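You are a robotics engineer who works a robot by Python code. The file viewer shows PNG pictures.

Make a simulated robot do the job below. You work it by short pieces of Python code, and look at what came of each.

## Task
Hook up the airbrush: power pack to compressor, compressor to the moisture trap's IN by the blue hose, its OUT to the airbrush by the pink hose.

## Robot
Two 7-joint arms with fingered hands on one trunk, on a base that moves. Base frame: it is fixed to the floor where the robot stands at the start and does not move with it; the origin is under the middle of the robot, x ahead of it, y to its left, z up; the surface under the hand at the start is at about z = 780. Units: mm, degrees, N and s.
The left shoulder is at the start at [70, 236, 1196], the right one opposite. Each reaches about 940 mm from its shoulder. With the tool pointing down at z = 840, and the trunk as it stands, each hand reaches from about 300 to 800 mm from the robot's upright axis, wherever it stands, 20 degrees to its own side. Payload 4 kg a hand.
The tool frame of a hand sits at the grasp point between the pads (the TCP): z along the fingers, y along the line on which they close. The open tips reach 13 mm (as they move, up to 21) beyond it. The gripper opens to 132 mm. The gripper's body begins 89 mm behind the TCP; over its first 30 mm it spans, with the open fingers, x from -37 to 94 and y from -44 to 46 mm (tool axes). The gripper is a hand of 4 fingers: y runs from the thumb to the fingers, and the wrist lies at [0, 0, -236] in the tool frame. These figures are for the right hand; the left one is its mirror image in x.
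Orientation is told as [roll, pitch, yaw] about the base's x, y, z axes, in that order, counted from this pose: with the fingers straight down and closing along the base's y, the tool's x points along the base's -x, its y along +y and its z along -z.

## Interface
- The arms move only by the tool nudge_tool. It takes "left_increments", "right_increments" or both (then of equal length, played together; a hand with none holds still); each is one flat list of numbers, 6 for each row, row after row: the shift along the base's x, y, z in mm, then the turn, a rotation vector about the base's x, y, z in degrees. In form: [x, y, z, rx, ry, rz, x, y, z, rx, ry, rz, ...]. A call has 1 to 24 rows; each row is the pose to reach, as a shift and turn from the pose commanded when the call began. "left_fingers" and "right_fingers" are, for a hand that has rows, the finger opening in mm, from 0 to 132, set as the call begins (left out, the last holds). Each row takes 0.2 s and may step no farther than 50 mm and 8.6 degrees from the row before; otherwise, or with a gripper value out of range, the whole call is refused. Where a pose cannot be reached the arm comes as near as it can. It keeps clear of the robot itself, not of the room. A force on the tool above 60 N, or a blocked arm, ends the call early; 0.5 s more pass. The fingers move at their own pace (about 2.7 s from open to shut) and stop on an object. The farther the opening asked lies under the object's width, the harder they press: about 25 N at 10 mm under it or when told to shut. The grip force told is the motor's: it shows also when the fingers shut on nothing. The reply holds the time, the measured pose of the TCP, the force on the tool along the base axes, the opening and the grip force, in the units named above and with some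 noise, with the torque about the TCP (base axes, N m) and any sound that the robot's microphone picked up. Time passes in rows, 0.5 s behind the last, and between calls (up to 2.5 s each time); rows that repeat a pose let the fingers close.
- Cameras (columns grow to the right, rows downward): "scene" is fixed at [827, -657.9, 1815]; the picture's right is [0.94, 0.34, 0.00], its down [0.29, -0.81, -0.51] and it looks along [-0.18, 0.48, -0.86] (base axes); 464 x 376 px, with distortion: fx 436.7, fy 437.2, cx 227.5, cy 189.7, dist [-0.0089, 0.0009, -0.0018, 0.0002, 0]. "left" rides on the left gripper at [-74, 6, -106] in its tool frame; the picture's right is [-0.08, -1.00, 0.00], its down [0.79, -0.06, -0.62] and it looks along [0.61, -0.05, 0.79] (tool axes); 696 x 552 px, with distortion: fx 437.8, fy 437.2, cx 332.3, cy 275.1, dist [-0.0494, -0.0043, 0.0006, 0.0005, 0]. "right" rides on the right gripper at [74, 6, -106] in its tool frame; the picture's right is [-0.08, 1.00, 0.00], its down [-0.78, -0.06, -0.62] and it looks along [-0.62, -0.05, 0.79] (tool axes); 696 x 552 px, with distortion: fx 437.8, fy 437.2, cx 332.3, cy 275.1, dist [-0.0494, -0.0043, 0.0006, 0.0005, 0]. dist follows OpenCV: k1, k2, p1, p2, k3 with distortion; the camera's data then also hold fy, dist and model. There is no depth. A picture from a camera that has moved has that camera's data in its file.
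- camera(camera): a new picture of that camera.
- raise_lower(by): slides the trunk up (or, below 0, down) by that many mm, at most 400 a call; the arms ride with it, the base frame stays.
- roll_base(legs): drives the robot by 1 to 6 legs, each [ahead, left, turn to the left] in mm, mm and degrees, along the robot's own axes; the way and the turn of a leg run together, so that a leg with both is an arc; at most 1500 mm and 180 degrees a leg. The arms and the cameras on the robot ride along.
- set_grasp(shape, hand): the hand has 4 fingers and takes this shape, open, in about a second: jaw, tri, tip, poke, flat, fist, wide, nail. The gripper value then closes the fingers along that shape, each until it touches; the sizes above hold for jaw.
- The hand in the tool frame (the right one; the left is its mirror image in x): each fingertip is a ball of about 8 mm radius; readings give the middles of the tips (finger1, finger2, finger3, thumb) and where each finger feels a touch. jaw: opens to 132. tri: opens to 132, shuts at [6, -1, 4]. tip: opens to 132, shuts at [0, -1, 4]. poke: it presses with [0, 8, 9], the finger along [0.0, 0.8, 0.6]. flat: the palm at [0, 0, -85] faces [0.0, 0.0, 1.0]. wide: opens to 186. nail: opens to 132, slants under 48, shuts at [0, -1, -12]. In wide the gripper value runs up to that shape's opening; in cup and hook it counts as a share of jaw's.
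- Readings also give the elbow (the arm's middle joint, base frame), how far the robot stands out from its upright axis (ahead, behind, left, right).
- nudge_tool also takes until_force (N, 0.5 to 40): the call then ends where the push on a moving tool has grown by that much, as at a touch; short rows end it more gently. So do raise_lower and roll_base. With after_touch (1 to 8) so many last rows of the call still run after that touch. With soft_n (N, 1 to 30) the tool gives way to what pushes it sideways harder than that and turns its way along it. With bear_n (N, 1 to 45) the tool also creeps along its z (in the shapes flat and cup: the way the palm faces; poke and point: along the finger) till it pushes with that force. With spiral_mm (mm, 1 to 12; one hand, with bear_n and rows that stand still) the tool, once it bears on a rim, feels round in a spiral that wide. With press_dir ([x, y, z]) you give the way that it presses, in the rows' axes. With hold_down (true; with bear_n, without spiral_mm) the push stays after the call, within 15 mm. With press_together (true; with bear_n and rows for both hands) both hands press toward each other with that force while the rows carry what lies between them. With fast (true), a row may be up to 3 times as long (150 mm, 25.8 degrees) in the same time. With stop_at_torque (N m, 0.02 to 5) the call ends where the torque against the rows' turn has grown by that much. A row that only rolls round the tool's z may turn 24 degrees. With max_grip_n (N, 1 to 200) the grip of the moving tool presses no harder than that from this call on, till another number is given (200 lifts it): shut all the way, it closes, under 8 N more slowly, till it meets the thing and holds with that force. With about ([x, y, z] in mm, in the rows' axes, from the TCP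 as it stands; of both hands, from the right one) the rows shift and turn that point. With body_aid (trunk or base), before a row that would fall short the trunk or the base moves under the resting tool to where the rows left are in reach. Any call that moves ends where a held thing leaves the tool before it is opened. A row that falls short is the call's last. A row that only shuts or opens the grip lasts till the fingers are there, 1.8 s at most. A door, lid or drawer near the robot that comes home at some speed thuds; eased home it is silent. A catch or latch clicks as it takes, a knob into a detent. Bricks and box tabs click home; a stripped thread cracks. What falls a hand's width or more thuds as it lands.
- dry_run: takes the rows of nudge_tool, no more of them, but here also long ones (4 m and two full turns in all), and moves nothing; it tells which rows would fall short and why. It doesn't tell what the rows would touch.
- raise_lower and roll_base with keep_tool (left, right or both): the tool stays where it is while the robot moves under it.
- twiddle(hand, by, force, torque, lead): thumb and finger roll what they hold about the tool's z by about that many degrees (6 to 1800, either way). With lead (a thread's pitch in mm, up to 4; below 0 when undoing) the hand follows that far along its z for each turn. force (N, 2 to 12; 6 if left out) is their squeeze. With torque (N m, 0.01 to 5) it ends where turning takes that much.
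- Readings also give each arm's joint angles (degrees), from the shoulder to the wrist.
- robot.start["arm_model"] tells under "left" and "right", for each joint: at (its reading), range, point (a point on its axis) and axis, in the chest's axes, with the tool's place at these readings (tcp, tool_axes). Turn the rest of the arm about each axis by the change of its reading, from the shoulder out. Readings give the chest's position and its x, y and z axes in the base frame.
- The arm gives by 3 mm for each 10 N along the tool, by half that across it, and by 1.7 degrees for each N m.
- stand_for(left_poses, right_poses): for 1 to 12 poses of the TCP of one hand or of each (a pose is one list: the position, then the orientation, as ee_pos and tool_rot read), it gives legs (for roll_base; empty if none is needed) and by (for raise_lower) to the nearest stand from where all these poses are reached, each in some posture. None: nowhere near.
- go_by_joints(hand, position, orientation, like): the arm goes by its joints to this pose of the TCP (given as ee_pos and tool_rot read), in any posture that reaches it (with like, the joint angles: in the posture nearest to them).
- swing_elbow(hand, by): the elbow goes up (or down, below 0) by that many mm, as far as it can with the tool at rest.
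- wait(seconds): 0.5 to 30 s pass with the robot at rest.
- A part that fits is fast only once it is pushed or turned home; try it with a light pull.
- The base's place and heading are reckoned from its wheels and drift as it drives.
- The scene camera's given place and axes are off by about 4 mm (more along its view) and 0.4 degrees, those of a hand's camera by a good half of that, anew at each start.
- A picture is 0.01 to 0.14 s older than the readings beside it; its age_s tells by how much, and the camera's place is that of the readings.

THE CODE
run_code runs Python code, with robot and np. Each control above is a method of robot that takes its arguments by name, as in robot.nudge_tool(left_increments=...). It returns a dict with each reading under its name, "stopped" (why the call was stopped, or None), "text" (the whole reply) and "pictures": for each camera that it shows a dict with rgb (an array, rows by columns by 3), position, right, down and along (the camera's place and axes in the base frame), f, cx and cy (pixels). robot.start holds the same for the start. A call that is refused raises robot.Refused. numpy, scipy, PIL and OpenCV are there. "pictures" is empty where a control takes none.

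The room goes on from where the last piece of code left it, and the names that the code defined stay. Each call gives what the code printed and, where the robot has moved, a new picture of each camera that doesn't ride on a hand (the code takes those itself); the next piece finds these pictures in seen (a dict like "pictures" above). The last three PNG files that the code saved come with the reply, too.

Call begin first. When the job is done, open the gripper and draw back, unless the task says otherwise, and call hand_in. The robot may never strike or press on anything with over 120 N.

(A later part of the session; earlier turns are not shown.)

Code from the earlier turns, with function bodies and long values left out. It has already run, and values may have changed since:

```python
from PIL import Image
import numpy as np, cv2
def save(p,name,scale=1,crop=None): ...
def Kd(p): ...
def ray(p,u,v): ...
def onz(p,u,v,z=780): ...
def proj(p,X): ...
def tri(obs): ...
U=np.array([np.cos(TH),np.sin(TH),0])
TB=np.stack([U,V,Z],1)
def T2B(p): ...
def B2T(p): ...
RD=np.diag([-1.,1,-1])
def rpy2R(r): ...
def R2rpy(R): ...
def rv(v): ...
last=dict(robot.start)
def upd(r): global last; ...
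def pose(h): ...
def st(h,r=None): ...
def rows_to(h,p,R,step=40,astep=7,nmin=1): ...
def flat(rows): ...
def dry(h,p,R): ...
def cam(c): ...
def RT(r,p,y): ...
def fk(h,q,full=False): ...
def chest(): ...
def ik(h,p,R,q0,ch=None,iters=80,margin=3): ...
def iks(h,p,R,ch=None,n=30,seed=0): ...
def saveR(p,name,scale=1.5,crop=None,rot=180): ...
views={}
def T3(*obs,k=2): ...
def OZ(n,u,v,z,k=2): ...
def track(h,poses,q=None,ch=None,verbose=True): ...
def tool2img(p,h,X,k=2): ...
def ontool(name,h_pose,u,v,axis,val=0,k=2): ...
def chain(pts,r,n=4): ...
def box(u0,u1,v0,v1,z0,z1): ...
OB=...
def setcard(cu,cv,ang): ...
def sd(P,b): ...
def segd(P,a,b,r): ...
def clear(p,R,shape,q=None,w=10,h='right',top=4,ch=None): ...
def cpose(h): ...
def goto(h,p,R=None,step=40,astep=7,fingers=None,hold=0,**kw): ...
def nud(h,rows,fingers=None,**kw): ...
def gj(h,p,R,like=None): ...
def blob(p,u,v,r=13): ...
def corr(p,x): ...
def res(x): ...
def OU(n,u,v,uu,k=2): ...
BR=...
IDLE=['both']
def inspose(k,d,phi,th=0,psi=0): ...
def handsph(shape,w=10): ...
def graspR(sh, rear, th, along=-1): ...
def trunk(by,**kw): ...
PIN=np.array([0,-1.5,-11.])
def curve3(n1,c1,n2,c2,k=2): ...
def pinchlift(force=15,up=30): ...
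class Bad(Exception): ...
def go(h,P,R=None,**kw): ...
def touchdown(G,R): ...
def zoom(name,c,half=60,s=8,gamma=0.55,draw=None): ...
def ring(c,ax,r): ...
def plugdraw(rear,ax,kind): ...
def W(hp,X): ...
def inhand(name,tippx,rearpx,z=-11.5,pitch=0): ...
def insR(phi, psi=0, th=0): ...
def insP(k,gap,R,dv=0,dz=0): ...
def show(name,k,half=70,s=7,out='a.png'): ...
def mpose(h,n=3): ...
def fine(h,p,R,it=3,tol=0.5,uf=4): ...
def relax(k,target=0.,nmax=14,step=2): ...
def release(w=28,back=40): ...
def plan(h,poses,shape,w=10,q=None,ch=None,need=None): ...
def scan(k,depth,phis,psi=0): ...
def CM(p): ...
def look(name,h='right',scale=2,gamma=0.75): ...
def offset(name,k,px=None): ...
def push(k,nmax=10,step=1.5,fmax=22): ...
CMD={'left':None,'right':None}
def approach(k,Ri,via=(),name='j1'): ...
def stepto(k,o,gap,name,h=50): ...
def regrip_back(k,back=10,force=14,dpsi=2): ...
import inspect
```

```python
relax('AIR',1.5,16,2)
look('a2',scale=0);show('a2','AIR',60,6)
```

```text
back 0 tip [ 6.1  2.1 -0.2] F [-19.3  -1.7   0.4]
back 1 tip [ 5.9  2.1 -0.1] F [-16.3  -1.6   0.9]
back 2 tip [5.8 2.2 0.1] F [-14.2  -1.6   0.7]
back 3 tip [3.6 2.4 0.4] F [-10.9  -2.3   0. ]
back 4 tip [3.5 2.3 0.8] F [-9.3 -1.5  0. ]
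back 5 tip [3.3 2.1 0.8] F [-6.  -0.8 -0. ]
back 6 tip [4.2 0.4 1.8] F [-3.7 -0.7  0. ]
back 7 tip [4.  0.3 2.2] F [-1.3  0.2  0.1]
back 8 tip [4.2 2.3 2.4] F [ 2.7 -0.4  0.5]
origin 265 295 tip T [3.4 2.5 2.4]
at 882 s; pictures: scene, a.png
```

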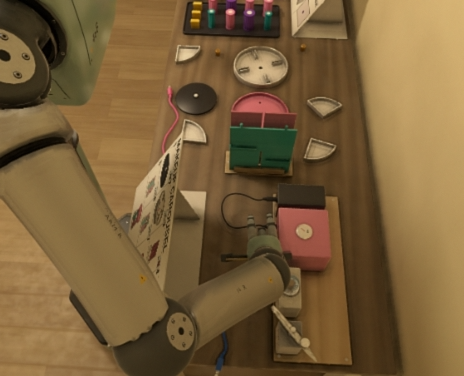

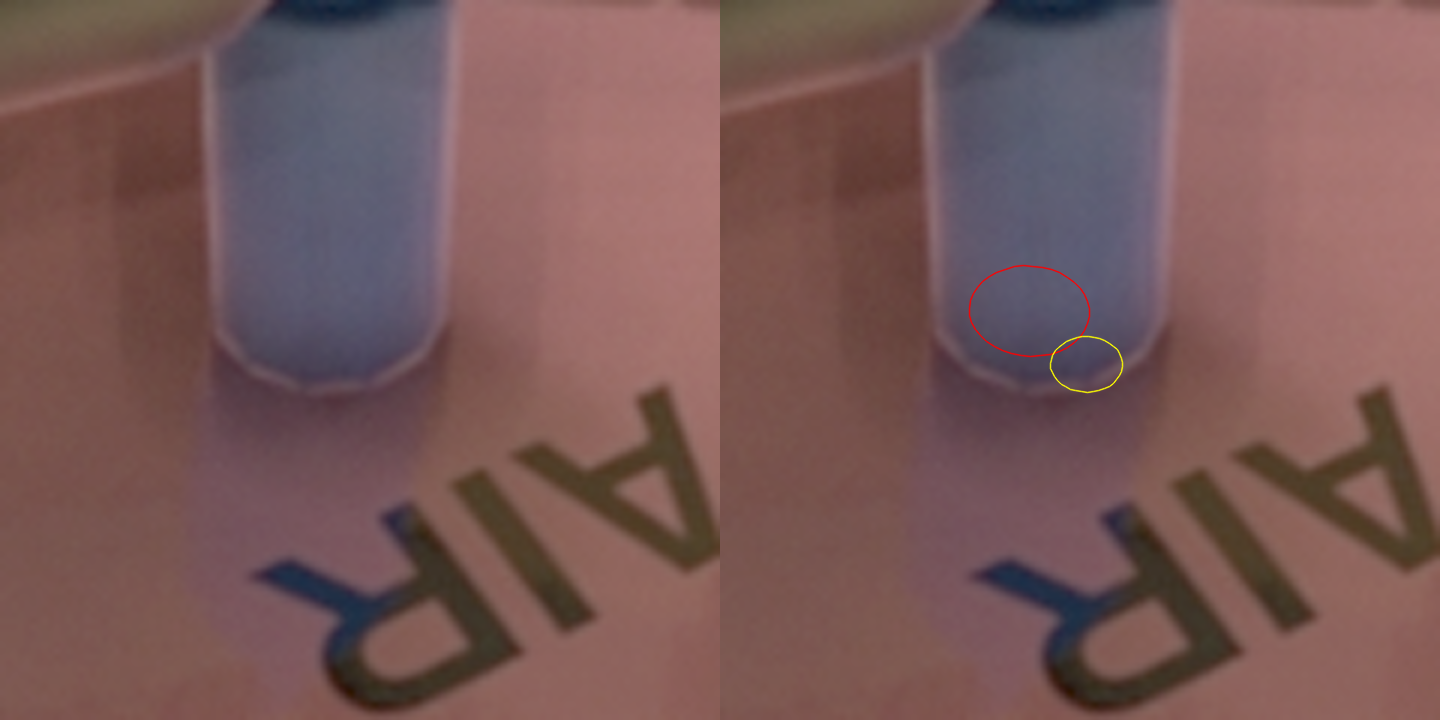

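```python
push('AIR',8,2,9);relax('AIR',-2.5,10,2)
release(24,45)
look('a3',scale=1.5)
```

```text
0 tip [4.5 2.4 1.9] F [-0.7 -1.2  0.3] Tq [0.01, -0.01, -0.09] w 2.1 14.2 [] None None None
1 tip [4.6 2.5 1.9] F [-4.7 -1.8  0.1] Tq [-0.01, 0.0, -0.1] w 2.1 14.4 [] None None None
2 tip [4.2 1.5 1.7] F [-6.  -1.1  0.4] Tq [0.03, 0.0, -0.16] w 2.1 14.1 [] None None None
3 tip [4.5 1.6 1.3] F [-9.2 -0.9  1.4] Tq [0.0, 0.0, -0.21] w 2.1 13.9 [] None None None
back 0 tip [4.3 1.4 1.5] F [-6.6 -1.3  0.9]
back 1 tip [4.2 1.4 1.6] F [-3.7 -0.9 -0.1]
back 2 tip [4.  1.2 2. ] F [-1.3  0.3 -0.1]
right T [ 671.4 -473.5  863.3] rpy [31.5 -5.3 23.9] F_T [ 0.1  0.3 -0.6] w 24.1 g 0.0 elb [ 502.6 -796.8 1304.2] q [ 49.4  51.2 -95.   92.  -34.3   1.7  21. ] stop None
at 895 s; pictures: scene, a3.png
```

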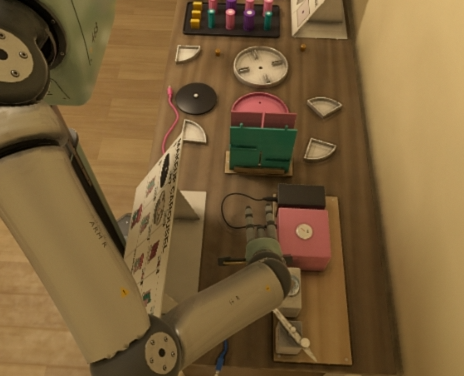

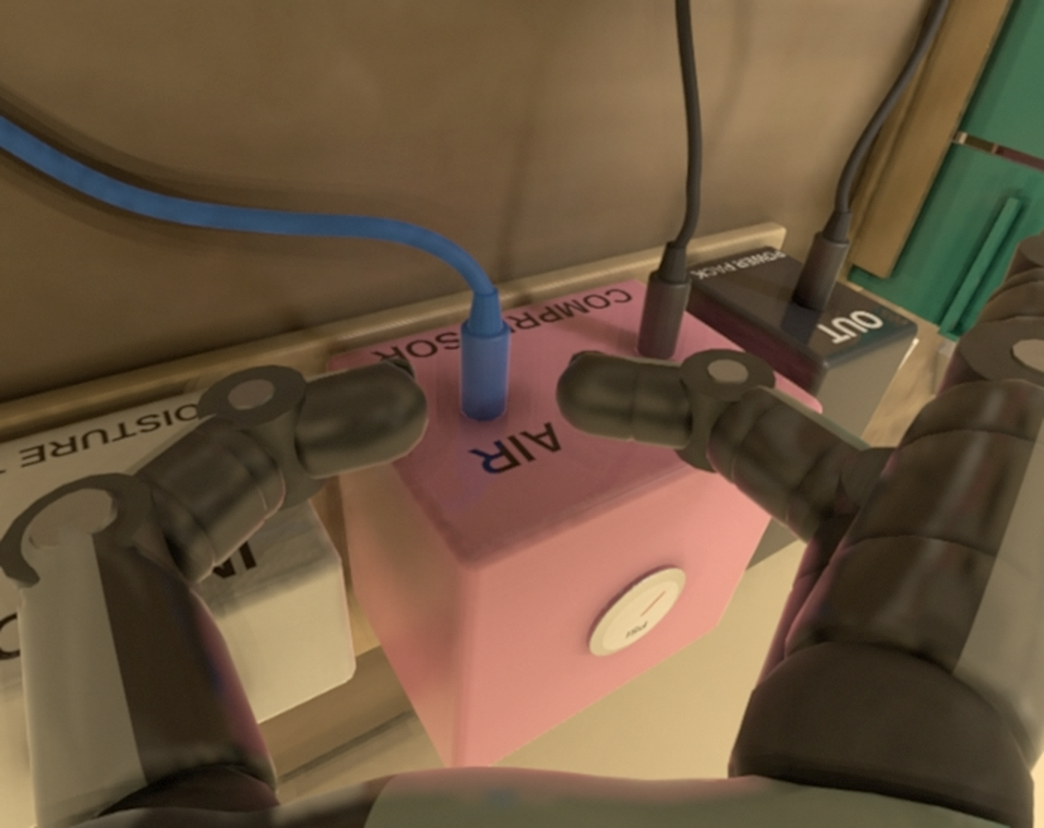

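```python
LOG=[]
for k in list(last):
    if k.startswith('stopped in') or k=='heard' or 'out of reach' in k: last.pop(k)
def upd(r):
    global last
    last.update({k:v for k,v in r.items() if k!='pictures'})
    for h in('left','right'):
        if h+'_touch' not in r: last[h+'_touch']=None
    if r.get('heard'): print('HEARD',r['heard'],r['time']);LOG.append((r['time'],r['heard']))
    return r
IDLE[0]='open' if False else IDLE[0]
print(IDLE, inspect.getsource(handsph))
R0=TB@RD
Rm90=TB@rv([0,0,-90])@RD
plan('right',[(T2B([655,-490,920]),RT(15,0,0)),(T2B([630,-560,940]),RT(0,0,-30)),(T2B([610,-640,930]),RT(0,0,-60)),(T2B([590,-680,900]),RT(0,0,-90)),(T2B([575,-690,780]),RT(0,0,-90))],'nail')
```

```text
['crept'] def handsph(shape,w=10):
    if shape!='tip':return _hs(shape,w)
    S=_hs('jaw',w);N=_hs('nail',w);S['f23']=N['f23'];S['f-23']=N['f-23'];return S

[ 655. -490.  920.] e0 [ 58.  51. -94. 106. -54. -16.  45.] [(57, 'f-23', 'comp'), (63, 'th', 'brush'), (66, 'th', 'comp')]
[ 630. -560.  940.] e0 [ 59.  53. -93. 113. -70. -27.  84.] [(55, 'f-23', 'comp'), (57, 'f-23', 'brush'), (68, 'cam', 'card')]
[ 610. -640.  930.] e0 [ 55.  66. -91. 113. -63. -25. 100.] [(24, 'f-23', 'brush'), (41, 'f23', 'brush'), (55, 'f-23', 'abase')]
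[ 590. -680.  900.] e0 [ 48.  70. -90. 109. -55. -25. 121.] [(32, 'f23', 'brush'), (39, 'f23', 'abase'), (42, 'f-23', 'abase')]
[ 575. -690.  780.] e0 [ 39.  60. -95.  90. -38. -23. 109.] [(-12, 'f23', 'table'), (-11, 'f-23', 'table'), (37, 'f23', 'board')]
at 895 s; pictures: none, as the robot has not moved
```

```python
go('right',[655,-490,920],RT(15,0,0),step=15)
go('right',[630,-560,950],RT(0,0,-30),step=20)
go('right',[600,-640,940],RT(0,0,-60),step=20)
go('right',[580,-700,900],RT(0,0,-90),step=20,hold=2);st('right')
look('b1',scale=2)
```

```text
right T [ 580.8 -700.8  898.4] rpy [ -0.3   0.  -72.6] F_T [-0.2 -0.   0.9] w 23.8 g 0.0 elb [ 417.6 -870.9 1377.2] q [ 48.6  73.1 -91.8 109.3 -53.  -23.3 118.2] stop None
at 901 s; pictures: scene, b1.png
```

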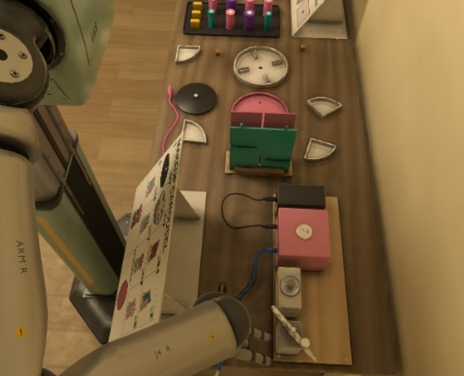

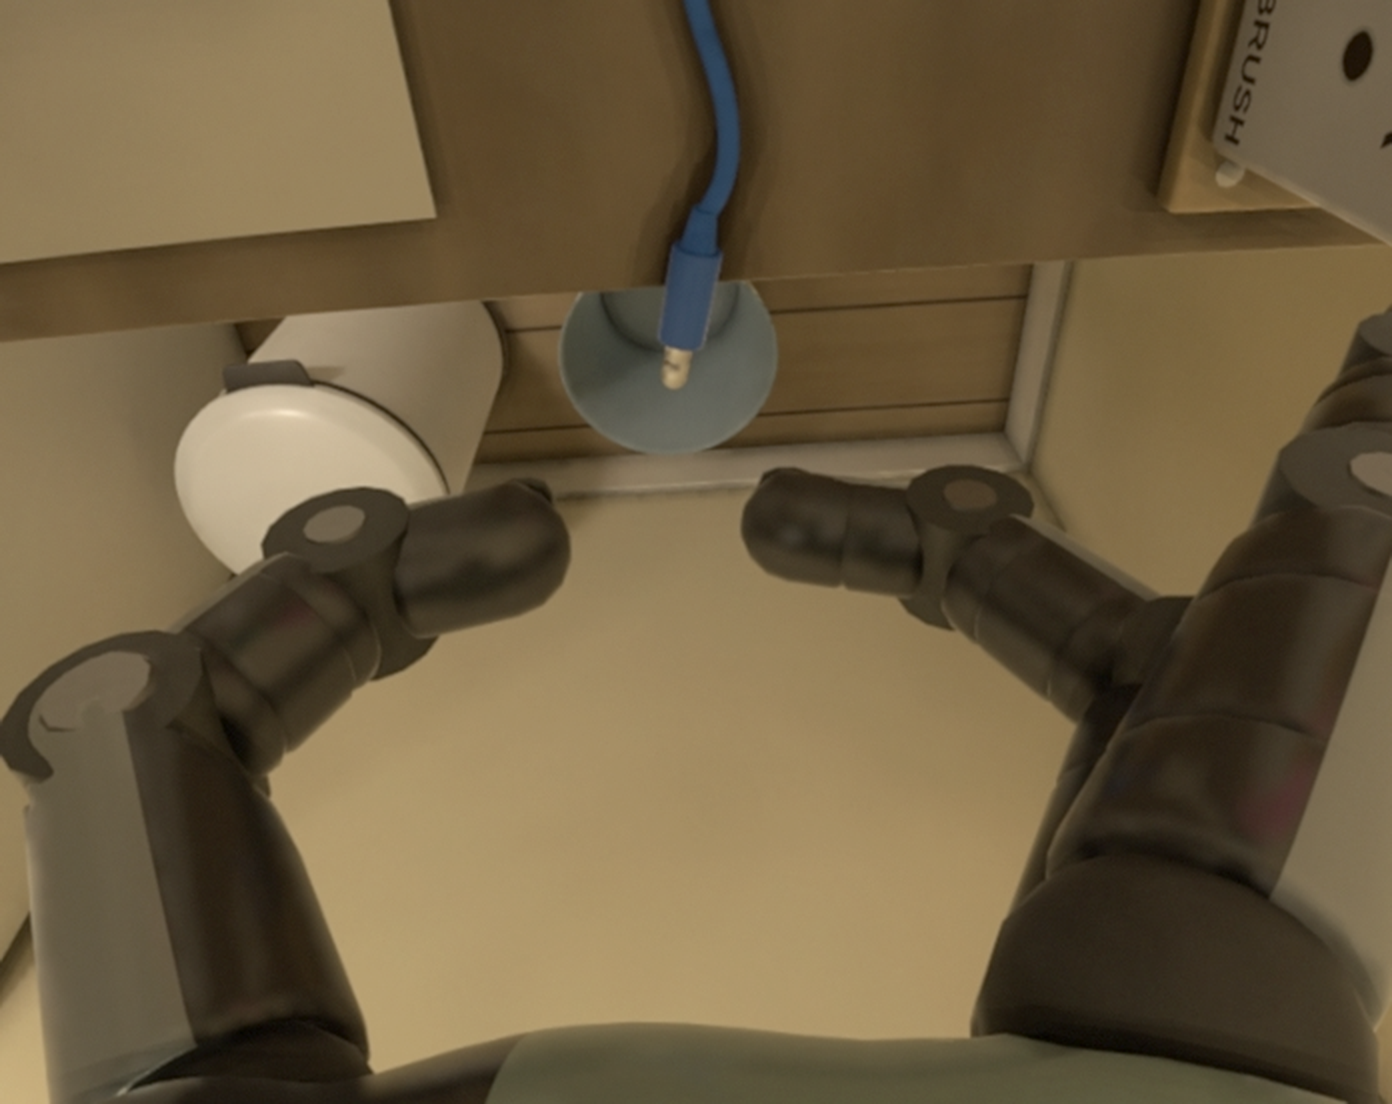

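```python
for n,px in dict(rear=(696,254),sh=(683,343),tip=(674,382),rel=(705,212),e1=(500,296),e2=(900,272)).items():
    print(n,OZ('b1',*px,786.3 if n[0]!='e' else 780))
go('right',[575,-655,860],RT(0,0,-90),step=15,hold=2);st('right')
look('b2',scale=2)
```

```text
rear [ 589.2 -700.6  786.3]
sh [ 584.4 -724.8  786.3]
tip [ 581.2 -736.3  786.3]
rel [ 592.  -690.2  786.3]
e1 [ 535.8 -710.3  780. ]
e2 [ 643.1 -711.3  780. ]
right T [ 577.9 -653.3  859. ] rpy [ -0.3   0.  -72.6] F_T [-1.1  0.2  0. ] w 23.8 g 0.0 elb [ 447.4 -846.6 1341.7] q [ 47.1  65.3 -95.6 106.7 -49.5 -27.9 121.6] stop None
at 903 s; pictures: scene, b2.png
```

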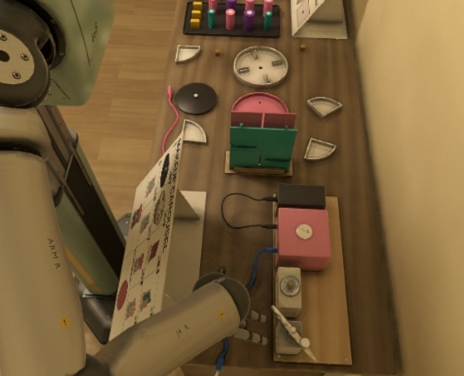

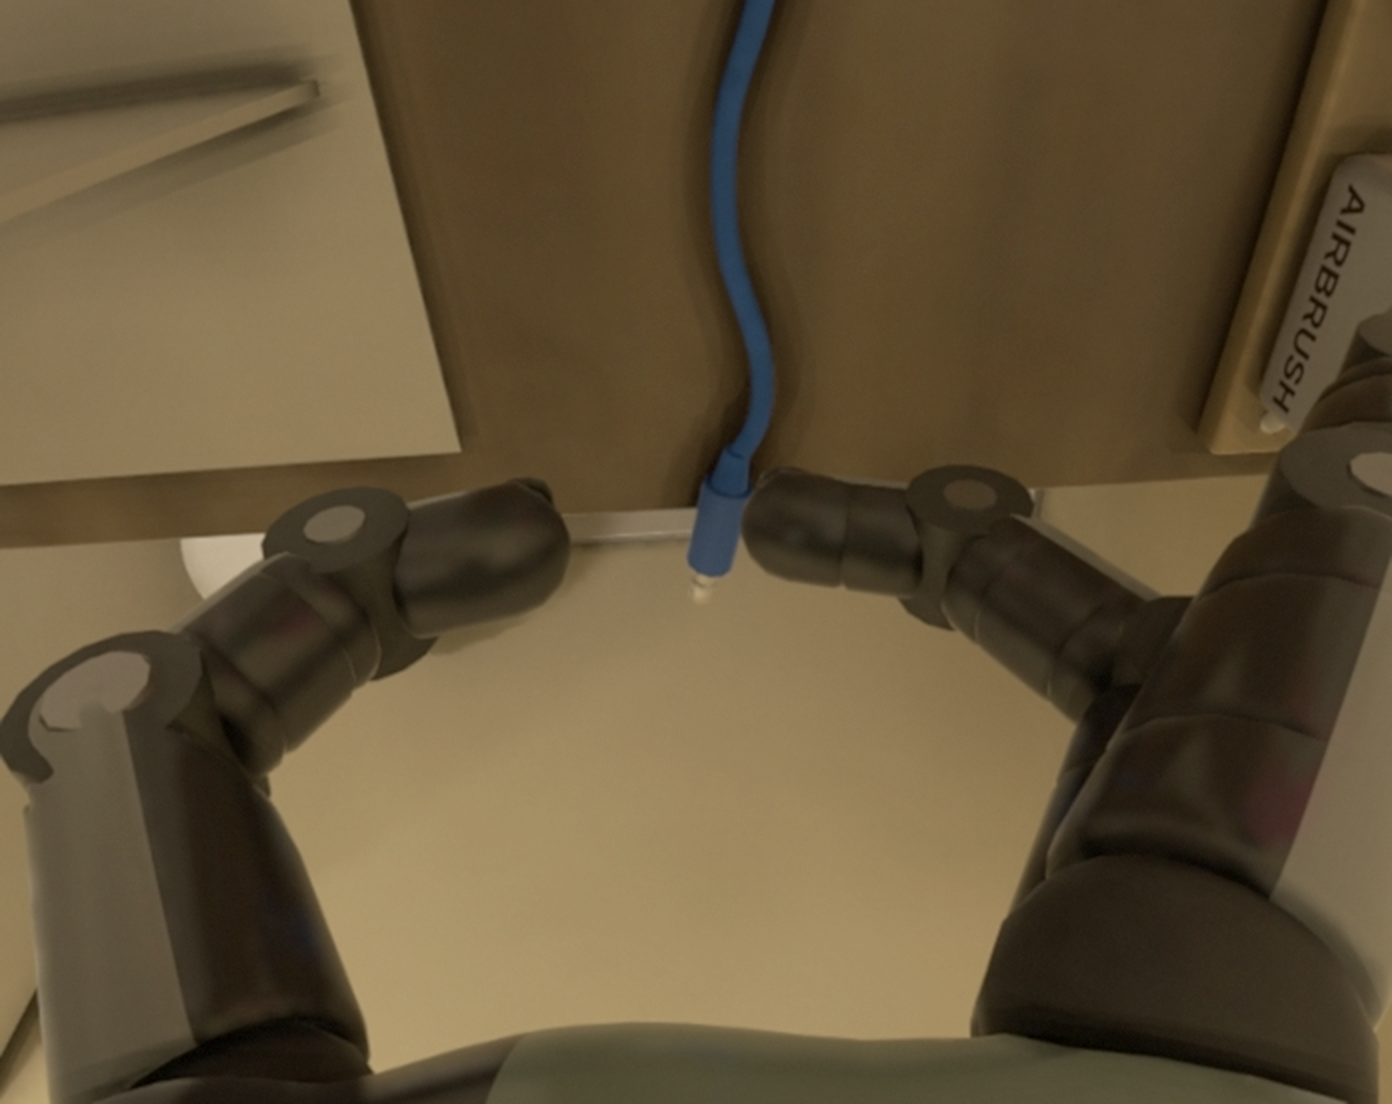

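```python
for n,px in dict(rear=(727,494),sh=(709,566),tip=(701,594),rel=(735,456),e1=(640,511),e2=(1100,488)).items():
    print(n,OZ('b2',*px,786.3 if n[0]!='e' else 780))
print(T3(('b1',696,254),('b2',727,494)),T3(('b1',683,343),('b2',709,566)),T3(('b1',674,382),('b2',701,594)))
rear=OZ('b2',727,494,786.3);sh=OZ('b2',709,566,786.3)
R,d,yaw=graspR(sh,rear,0,-1);print(yaw,d)
G=T2B(rear+d*4.5)-R@PIN+[0,0,2]
IDLE[0]='open'
plan('right',[(G+[0,0,40],R),(G,R)],'nail',w=24)
```

```text
rear [ 589.4 -702.2  786.3]
sh [ 584.  -725.   786.3]
tip [ 581.4 -734.6  786.3]
rel [ 591.7 -691.2  786.3]
e1 [ 566.7 -710.3  780. ]
e2 [ 686. -711.  780.]
(array([ 589.3, -699. ,  791. ]), [0.1, 0.1]) (array([ 584.2, -724.5,  786.8]), [0.2, 0.2]) (array([ 581.2, -738.5,  781.8]), [0.1, 0.1])
-103.48525926258276 [-0.2 -1.   0. ]
[ 589.8 -706.9  817.3] e0 [ 43.  64. -95.  94. -42. -21. 124.] [(17, 'f23', 'abase'), (31, 'f23', 'board'), (59, 'f-23', 'board')]
[ 589.8 -706.9  777.3] e0 [ 41.  59. -96.  86. -38. -19. 122.] [(2, 'f23', 'board'), (17, 'f23', 'abase'), (47, 'f-23', 'board')]
at 903 s; pictures: none, as the robot has not moved
```

```python
print(OZ('b2',1212,453,791),OZ('b2',1199,428,780),OZ('b1',1169,211,791))
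R=TB@rv([0,0,yaw])@rv([3,0,0])@RD
G=T2B(rear+d*4.5)-R@PIN+[0,0,2]
print([B2T(G+R@np.array(t)) for t in last['right_fingertips']])
plan('right',[(G+[0,0,40],R),(G,R)],'nail',w=24)
go('right',B2T(G)+[-4,0,60],R,step=12);go('right',B2T(G)+[0,0,24],R,step=6,hold=2,until_force=3);st('right')
look('b3',scale=2)
```

```text
[ 705.  -694.7  791. ] [ 707.  -694.4  780. ] [ 705.5 -695.4  791. ]
[array([ 693.1, -707.9,  793.4]), array([ 610.2, -710.7,  789.3]), array([ 683.4, -753. ,  794.4]), array([ 568.1, -702. ,  789.6])]
[ 590.4 -707.1  817.4] e0 [ 42.  66. -95.  96. -38. -24. 123.] [(17, 'f23', 'abase'), (36, 'f23', 'board'), (56, 'f23', 'brush')]
[ 590.4 -707.1  777.4] e0 [ 40.  61. -97.  88. -34. -22. 121.] [(2, 'f23', 'board'), (17, 'f23', 'abase'), (47, 'f-23', 'board')]
right T [ 590.6 -705.3  800.3] rpy [  2.9   0.1 -85.7] F_T [ 0.3  0.3 -0.1] w 23.8 g 0.1 elb [ 434.3 -841.8 1323. ] q [ 40.1  63.8 -94.7  93.3 -36.5 -23.8 121.5] stop None
at 908 s; pictures: scene, b3.png
```

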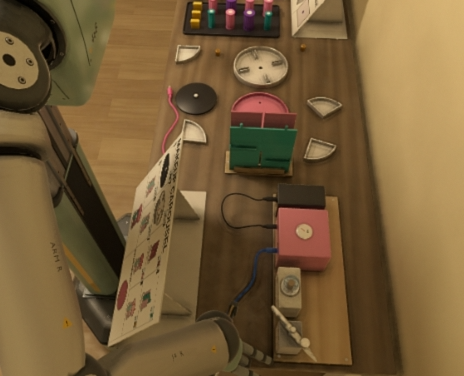

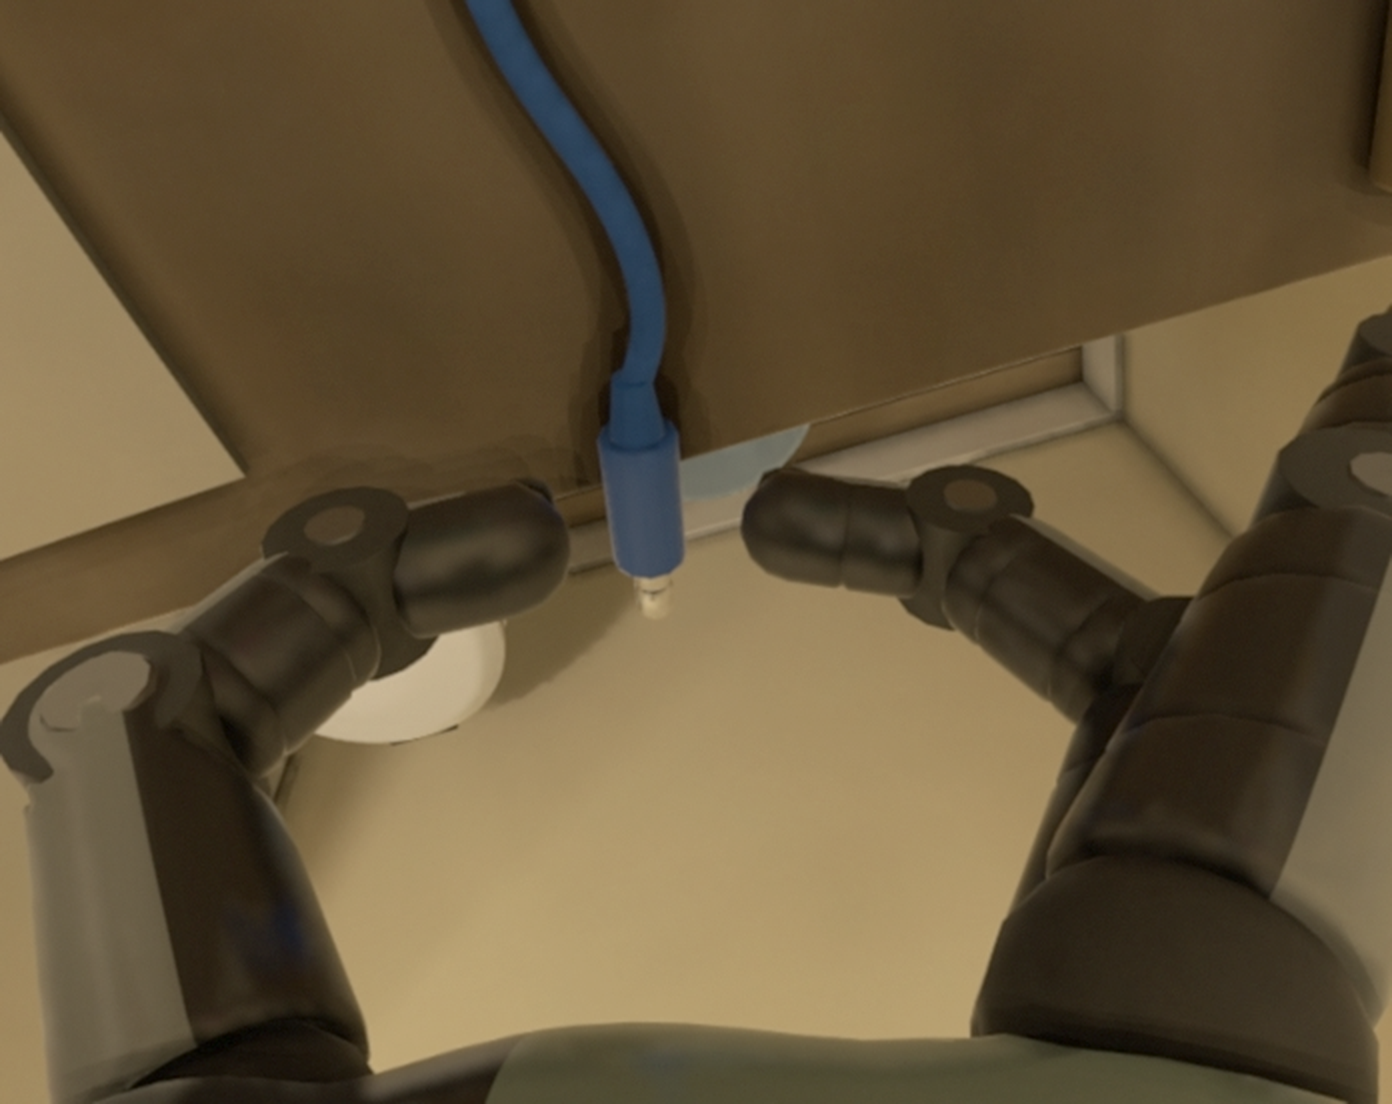

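```python
rear=OZ('b3',639,432,786.3);sh=OZ('b3',649,556,786.3);print(rear,sh,np.linalg.norm(rear-sh),OZ('b3',654,604,786.3))
_,d,yaw2=graspR(sh,rear,0,-1);print(yaw2)
R=TB@rv([0,0,yaw+1.5])@rv([2,0,0])@RD
G=T2B(rear+d*4.5)-R@PIN+[0,0,2];print(B2T(G))
go('right',B2T(G)+[0,0,12],R,step=3,hold=2,until_force=3)
r=goto('right',G-[0,0,2],R,step=1.5,until_force=3,hold=2);st('right')
look('b4',scale=2);print(last.get('right_mean force'),last['right_touch'])
```

```text
[ 590.8 -701.5  786.3] [ 584.4 -726.2  786.3] 25.4594980854854 [ 581.8 -737.3  786.3]
-104.42214873937323
[ 591.5 -706.3  777.4]
STOP/short stopped in row 10 (right hand): the force on the tool changed by as much as was asked; the commanded pose now lies on the row's line, as far along as the tool got 3.0 0.3 []
right T [ 591.7 -705.   778.1] rpy [  1.9  -0.2 -84.8] F_T [-0.4 -0.1  0.1] w 23.6 g 0.0 elb [ 446.6 -829.6 1309.3] q [ 40.6  60.3 -97.2  88.2 -35.4 -21.9 120.4] stop stopped in row 10 (right hand): the force on the tool changed by as much as was asked; the commanded pose now lies on the row's line, as far along as the tool got
[-0.06, 0.23, -0.17] None
at 913 s; pictures: scene, b4.png
```

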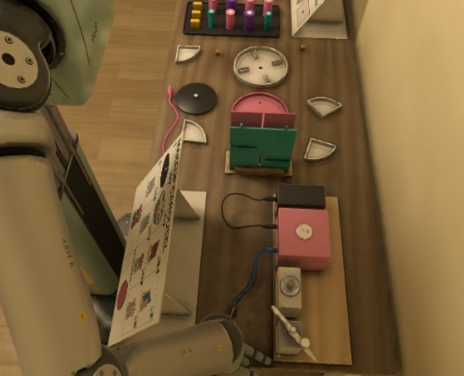

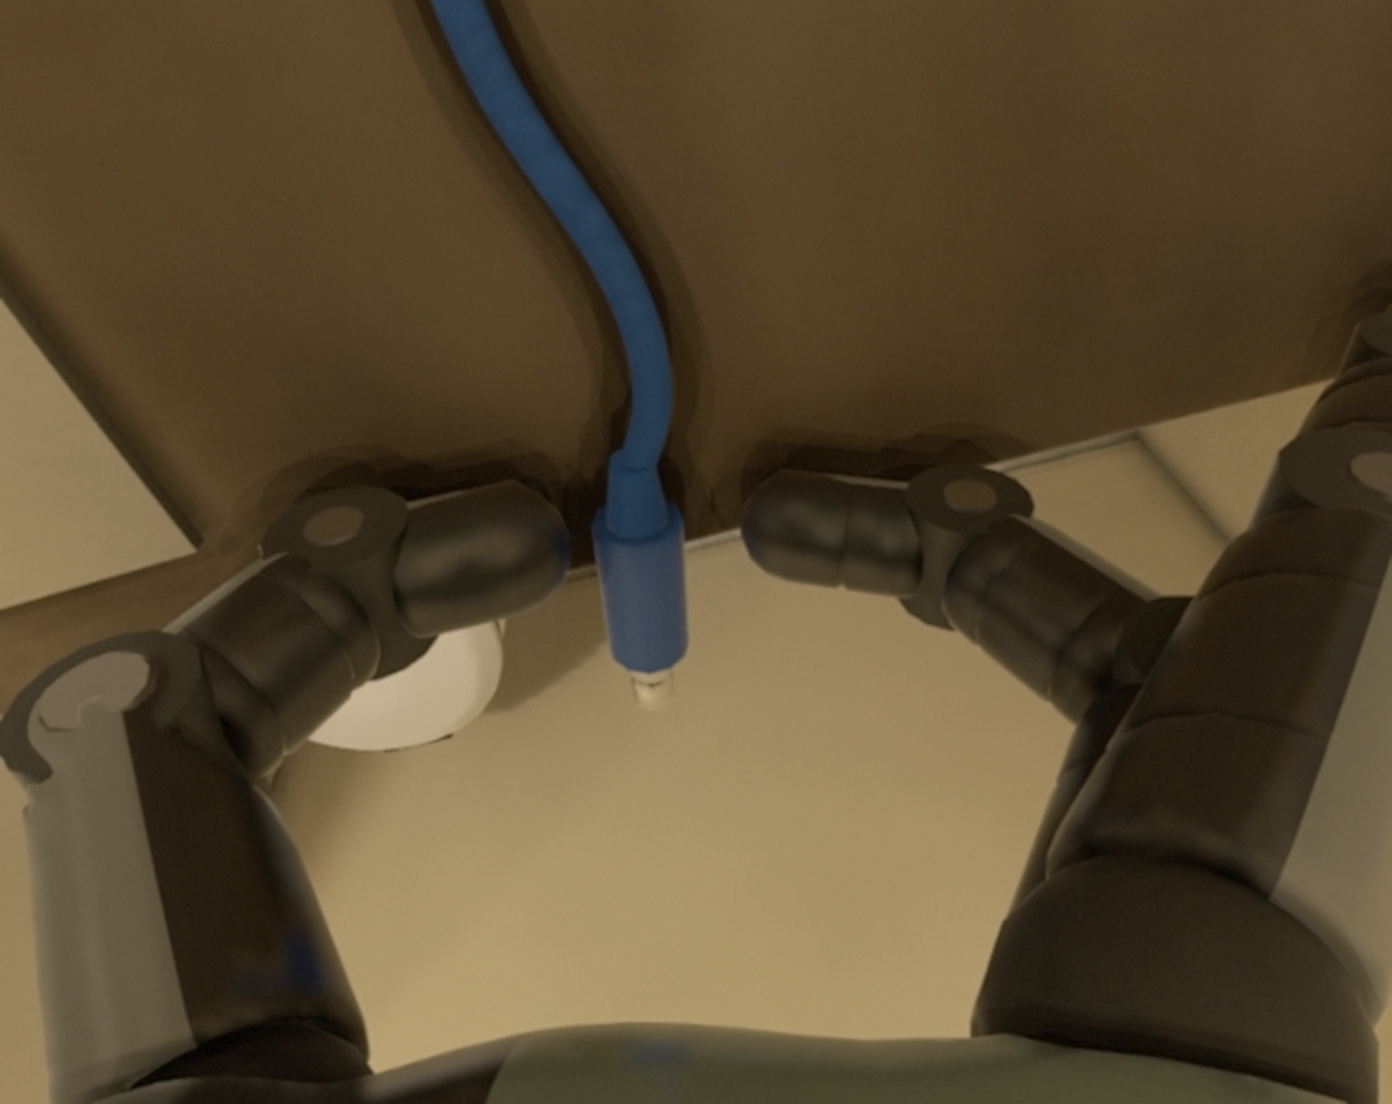

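```python
hp=views['b4']['tool'];rt=ontool('b4',hp,637,517,2,-8.2);print(rt,ontool('b4',hp,651,647,2,-8.2))
dx=np.clip(rt[0]-4.8,-3,3);dy=np.clip(rt[1]+1.5,-2,2);print(dx,dy)
p,Rc=cpose('right');dd=Rc@np.array([dx,dy,0]);dd[2]=0
nud('right',[list(dd)+[0,0,0]]*3)
nud('right',[[0,0,-1.5,0,0,0]]*4);print('pressed',last.get('right_mean force'),B2T(pose('right')[0]))
pinchlift(25,30)
look('b5',scale=2)
```

```text
[ 4.3 -2.4 -8.2] [-21.4  -2.6  -8.2]
-0.529896071550712 -0.8784016619697015
pressed [-0.01, 0.35, 0.87] [ 592.1 -706.   778.1]
right T [ 592.5 -707.4  805.4] rpy [  1.9  -0.3 -84.8] F_T [ 0.8  0.4 -0.3] w 8.0 g 25.0 elb [ 437.8 -844.4 1326.2] q [ 41.9  63.9 -95.5  93.7 -38.7 -23.1 121.8] stop None
[[23.2, 77.8, 3.5], [0.1, 10.3, -12.2], [-23.5, 83.5, 2.3], [-0.1, -13.9, -14.3]] [None, [0.2, 4.6, -12.2], None, [-0.3, -7.8, -13.9]]
at 921 s; pictures: scene, b5.png
```

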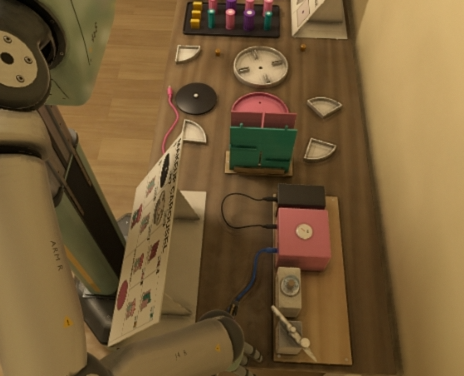

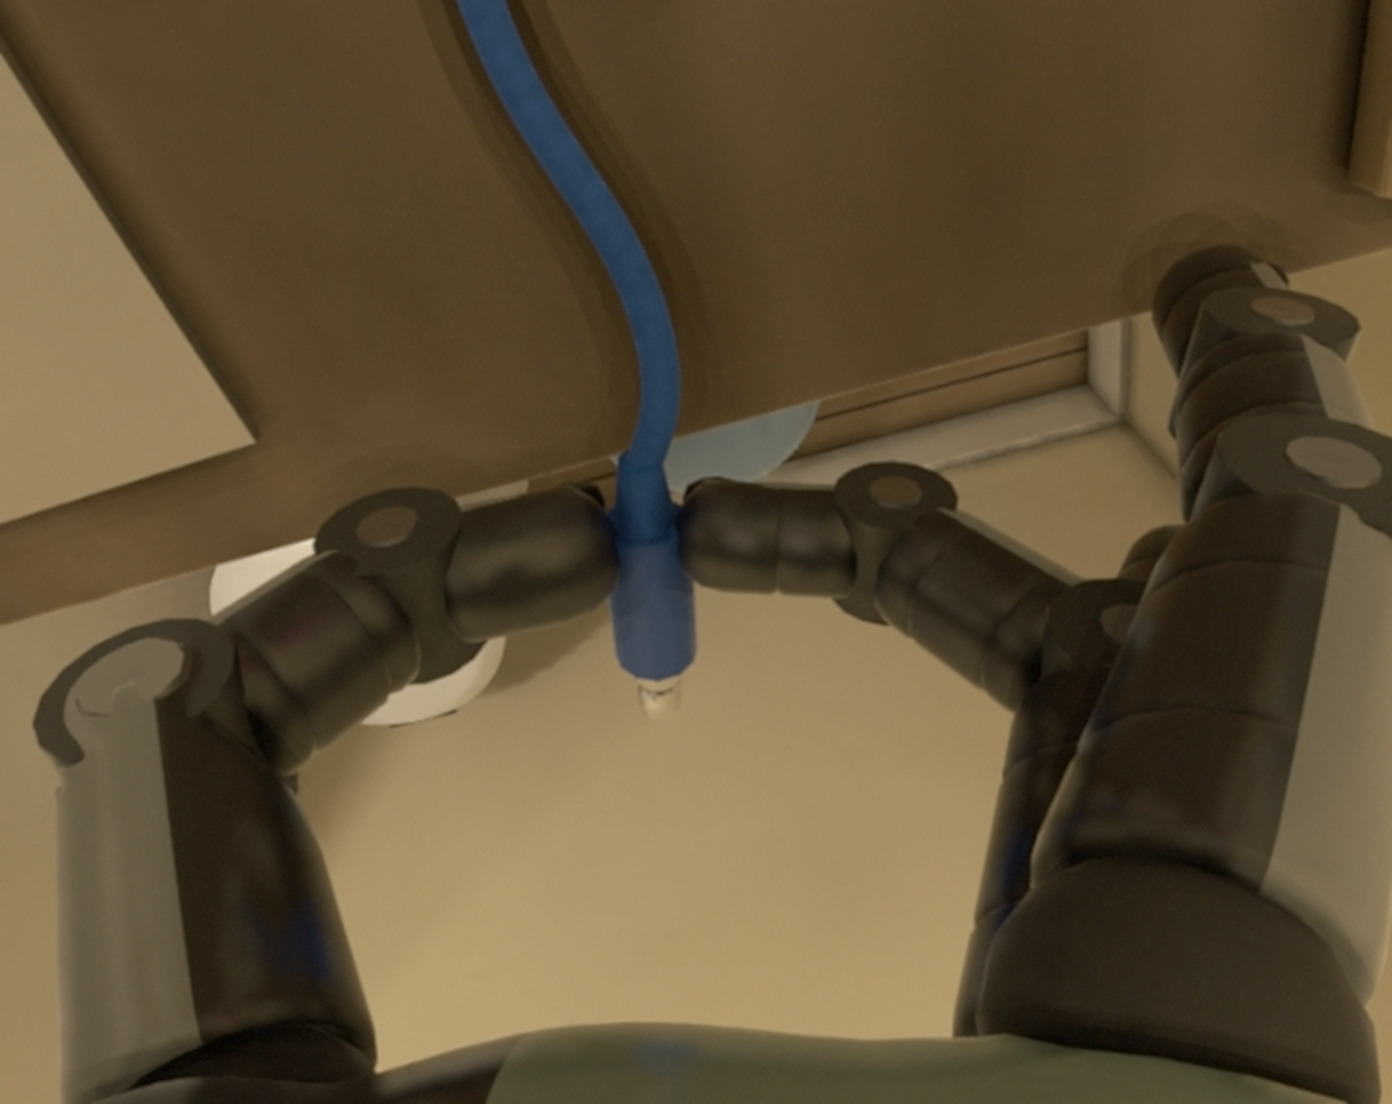

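```python
Image.fromarray(zoom('b5',(326,310),60,8)).save('a.png')
TIP,AX=inhand('b5',(330,354),(322,260.5),z=-11.5,pitch=1.5)
IDLE[0]='crept'
for dep in (0,14):
    print('depth',dep);scan('IN',dep,[10,15,20,25,30,35,40])
```

```text
rear [  5.8  -1.1 -11.5] tip [-33.4  -2.  -10.6] len 39.19711069451256 yaw 1.2319089162559862
depth 0
10 [(3, 'f-23', 'comp'), (18, 'blk', 'brush'), (18, 'body', 'brush')]
15 [(3, 'f-23', 'comp'), (15, 'blk', 'brush'), (17, 'body', 'brush')]
20 [(3, 'f-23', 'comp'), (13, 'blk', 'brush'), (15, 'body', 'brush')]
25 [(3, 'f-23', 'comp'), (8, 'body', 'brush'), (13, 'blk', 'brush')]
30 [(0, 'body', 'brush'), (3, 'f-23', 'comp'), (13, 'blk', 'brush')]
35 [(-7, 'body', 'brush'), (3, 'f-23', 'comp'), (14, 'blk', 'brush')]
40 [(-9, 'body', 'brush'), (3, 'f-23', 'comp'), (13, 'f-23', 'brush')]
depth 14
10 [(-11, 'f-23', 'comp'), (7, 'body', 'brush'), (9, 'th', 'trap')]
15 [(-11, 'f-23', 'comp'), (6, 'body', 'brush'), (9, 'th', 'trap')]
20 [(-11, 'f-23', 'comp'), (5, 'body', 'brush'), (9, 'th', 'trap')]
25 [(-11, 'f-23', 'comp'), (4, 'body', 'brush'), (9, 'th', 'trap')]
30 [(-11, 'f-23', 'comp'), (-4, 'body', 'brush'), (8, 'f-23', 'brush')]
35 [(-11, 'body', 'brush'), (-11, 'f-23', 'comp'), (4, 'f-23', 'brush')]
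40 [(-11, 'body', 'brush'), (-11, 'f-23', 'comp'), (2, 'f-23', 'brush')]
at 921 s; pictures: a.png
```

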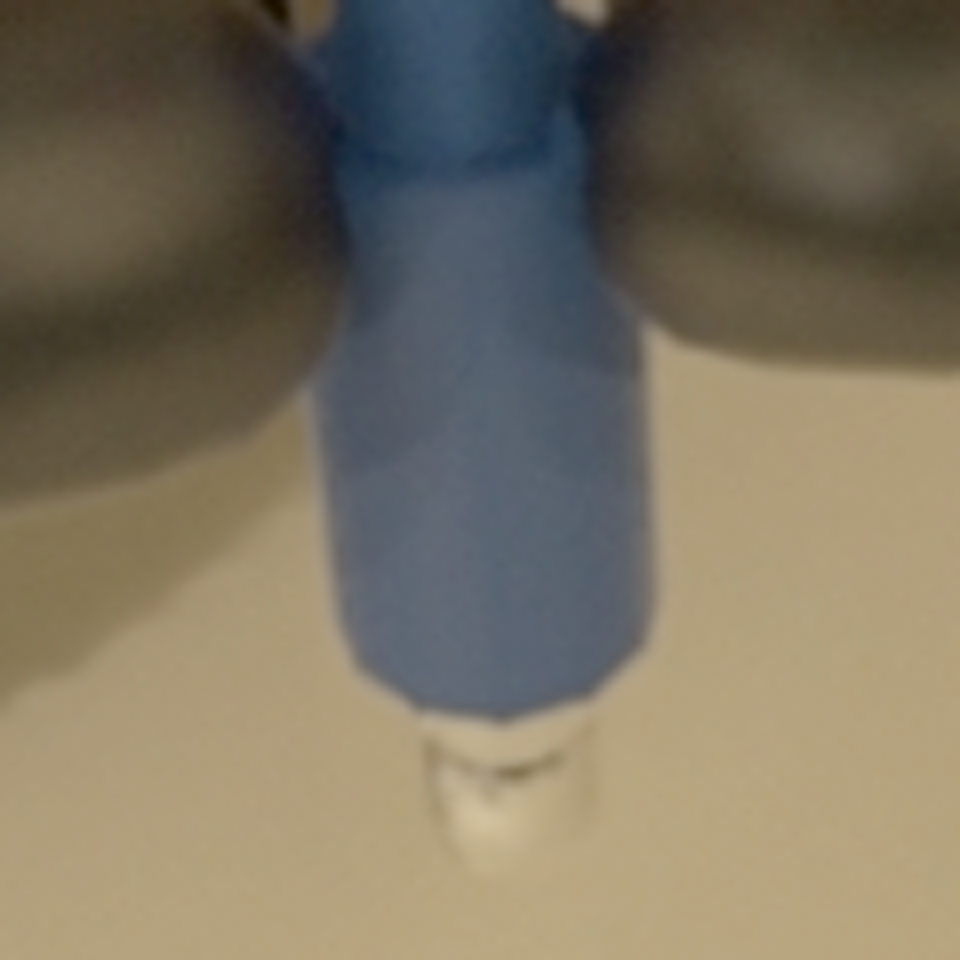

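```python
BR.append(([672,-456,834],[706,-456,834],6.3));BR.append(([672,-392,834],[706,-392,834],6.3))
OB['board']=(np.array([790.5,-483.5,785.5]),np.eye(3),np.array([85.5,211.5,5.5]))
Ri=insR(24,0)
via=[(T2B([596,-690,835]),RT(0,0,-80)),(T2B([604,-655,845]),RT(0,0,-50)),(T2B([615,-600,845]),TB@rv([10,0,0])@rv([0,0,-22])@RD),(T2B([628,-550,835]),Ri)]
plan('right',via,'nail',need=8)
for p_,R_ in via: go('right',B2T(p_),R_,step=8,astep=4)
st('right');look('c1',scale=2)
```

```text
[ 596. -690.  835.] e0 [ 48.  64. -98.  97. -45. -22. 105.] [(22, 'f-23', 'abase'), (27, 'f23', 'abase'), (40, 'f-23', 'board')]
[ 604. -655.  845.] e0 [  52.   61. -101.  100.  -48.  -24.   81.] [(19, 'f-23', 'abase'), (22, 'f-23', 'brush'), (22, 'f-23', 'trap')]
[ 615. -600.  845.] e0 [  54.   59. -104.   99.  -41.  -16.   53.] [(31, 'f-23', 'trap'), (40, 'f-23', 'brush'), (55, 'f-23', 'comp')]
[ 628. -550.  835.] e0 [  52.   57. -106.   94.  -29.   -2.   26.] [(28, 'f-23', 'brush'), (37, 'blk', 'brush'), (37, 'body', 'brush')]
right T [ 628.2 -549.8  834.3] rpy [23.8 -1.8 18. ] F_T [ 0.1 -0.1 -0.3] w 8.0 g 24.7 elb [ 480.  -821.2 1322.7] q [  51.9   57.3 -105.4   94.8  -29.5   -2.7   26. ] stop None
at 928 s; pictures: scene, c1.png
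```

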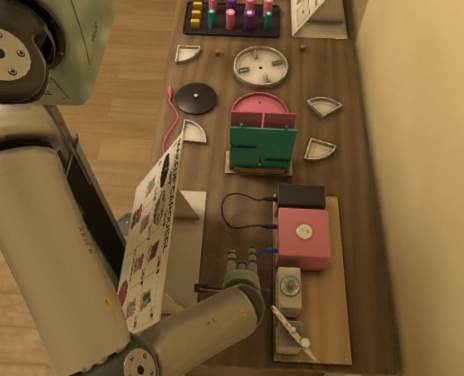

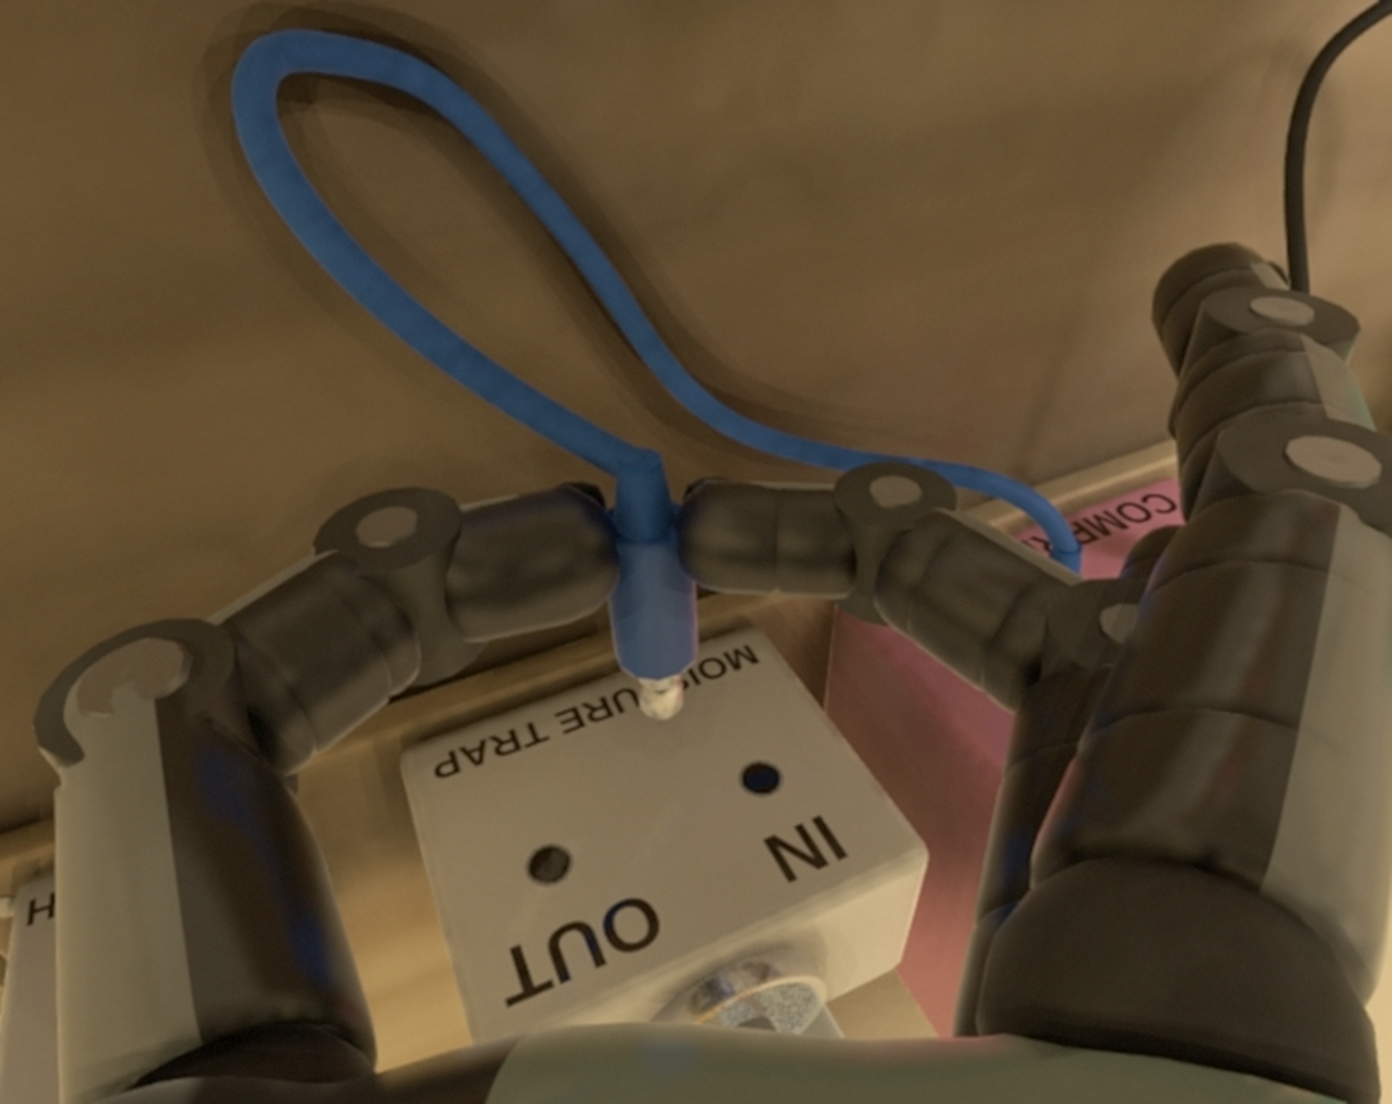

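```python
TIP,AX=inhand('c1',(330,354.5),(322,260.5),z=-11.5,pitch=1.5)
print(OU('c1',761,778,706.6),OU('c1',549,863,706.6))
for psi in (3,5,7):
    print(psi);scan('IN',14,[20,22,24,26],psi)
Ri=insR(23,5)
o=approach('IN',Ri,name='j1')
```

```text
rear [  5.8  -1.1 -11.5] tip [-33.6  -2.  -10.6] len 39.44325444911578 yaw 1.2520880289391718
[ 706.6 -530.6  835.6] [ 706.6 -578.6  835.4]
3
20 [(-7, 'f-23', 'comp'), (0, 'f-23', 'brush'), (3, 'f23', 'brush')]
22 [(-7, 'f-23', 'comp'), (3, 'f-23', 'brush'), (5, 'body', 'brush')]
24 [(-7, 'f-23', 'comp'), (4, 'body', 'brush'), (5, 'f-23', 'brush')]
26 [(-7, 'f-23', 'comp'), (1, 'body', 'brush'), (7, 'th', 'trap')]
5
20 [(-5, 'f-23', 'comp'), (0, 'f-23', 'brush'), (5, 'body', 'brush')]
22 [(-5, 'f-23', 'comp'), (2, 'f-23', 'brush'), (5, 'body', 'brush')]
24 [(-5, 'f-23', 'comp'), (3, 'body', 'brush'), (5, 'f-23', 'brush')]
26 [(-5, 'f-23', 'comp'), (0, 'body', 'brush'), (5, 'th', 'trap')]
7
20 [(-3, 'f-23', 'comp'), (-1, 'f-23', 'brush'), (3, 'th', 'trap')]
22 [(-3, 'f-23', 'comp'), (2, 'f-23', 'brush'), (3, 'th', 'trap')]
24 [(-3, 'f-23', 'comp'), (3, 'body', 'brush'), (3, 'th', 'trap')]
26 [(-3, 'f-23', 'comp'), (0, 'body', 'brush'), (3, 'th', 'trap')]
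[ 645.2 -529.3  822.9] e0 [  52.   52. -106.   90.  -30.   -3.   23.] [(7, 'f-23', 'brush'), (23, 'body', 'brush'), (27, 'blk', 'brush')]
[ 665.2 -529.3  822.9] e0 [  53.   50. -105.   87.  -31.   -1.   23.] [(4, 'f-23', 'brush'), (11, 'body', 'brush'), (16, 'blk', 'brush')]
Traceback (most recent call last):
  File "code129", line 6, in <module>
    o=approach('IN',Ri,name='j1')
  File "code109", line 4, in approach
    plan('right',ps+[(insP(k,8,Ri),Ri)],'nail',need=6)
    ~~~~^^^^^^^^^^^^^^^^^^^^^^^^^^^^^^^^^^^^^^^^^^^^^^
  File "code81", line 9, in plan
    if need is not None and worst<need:raise Bad('clearance %d'%worst)
                                       ^^^^^^^^^^^^^^^^^^^^^^^^^^^^^^^
Bad: clearance 4
at 928 s; pictures: none, as the robot has not moved
```

```python
Ri=insR(24.5,5)
go('right',B2T(insP('IN',30,Ri))+[0,0,3],Ri,step=6,astep=3,until_force=3)
r=goto('right',insP('IN',13,Ri,1,1),Ri,step=3,until_force=3,hold=2);st('right')
look('j1',scale=1.5);o=offset('j1','IN');show('j1','IN',60,6)
```

```text
right T [ 658.7 -528.7  823.1] rpy [24.1 -3.6 22.8] F_T [-0.3 -0.2 -0.7] w 8.0 g 24.6 elb [ 508.7 -796.8 1309.4] q [  52.6   51.1 -104.7   88.1  -30.7   -0.4   22.3] stop None
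hole px [329.7 379.4] H-SK [0.  0.7 0.2] hole-tip [14.3  0.6 -0.6] axis [4.7 1.8]
origin 269 294 tip T [-14.3   0.    0.8]
at 932 s; pictures: scene, j1.png, a.png
```

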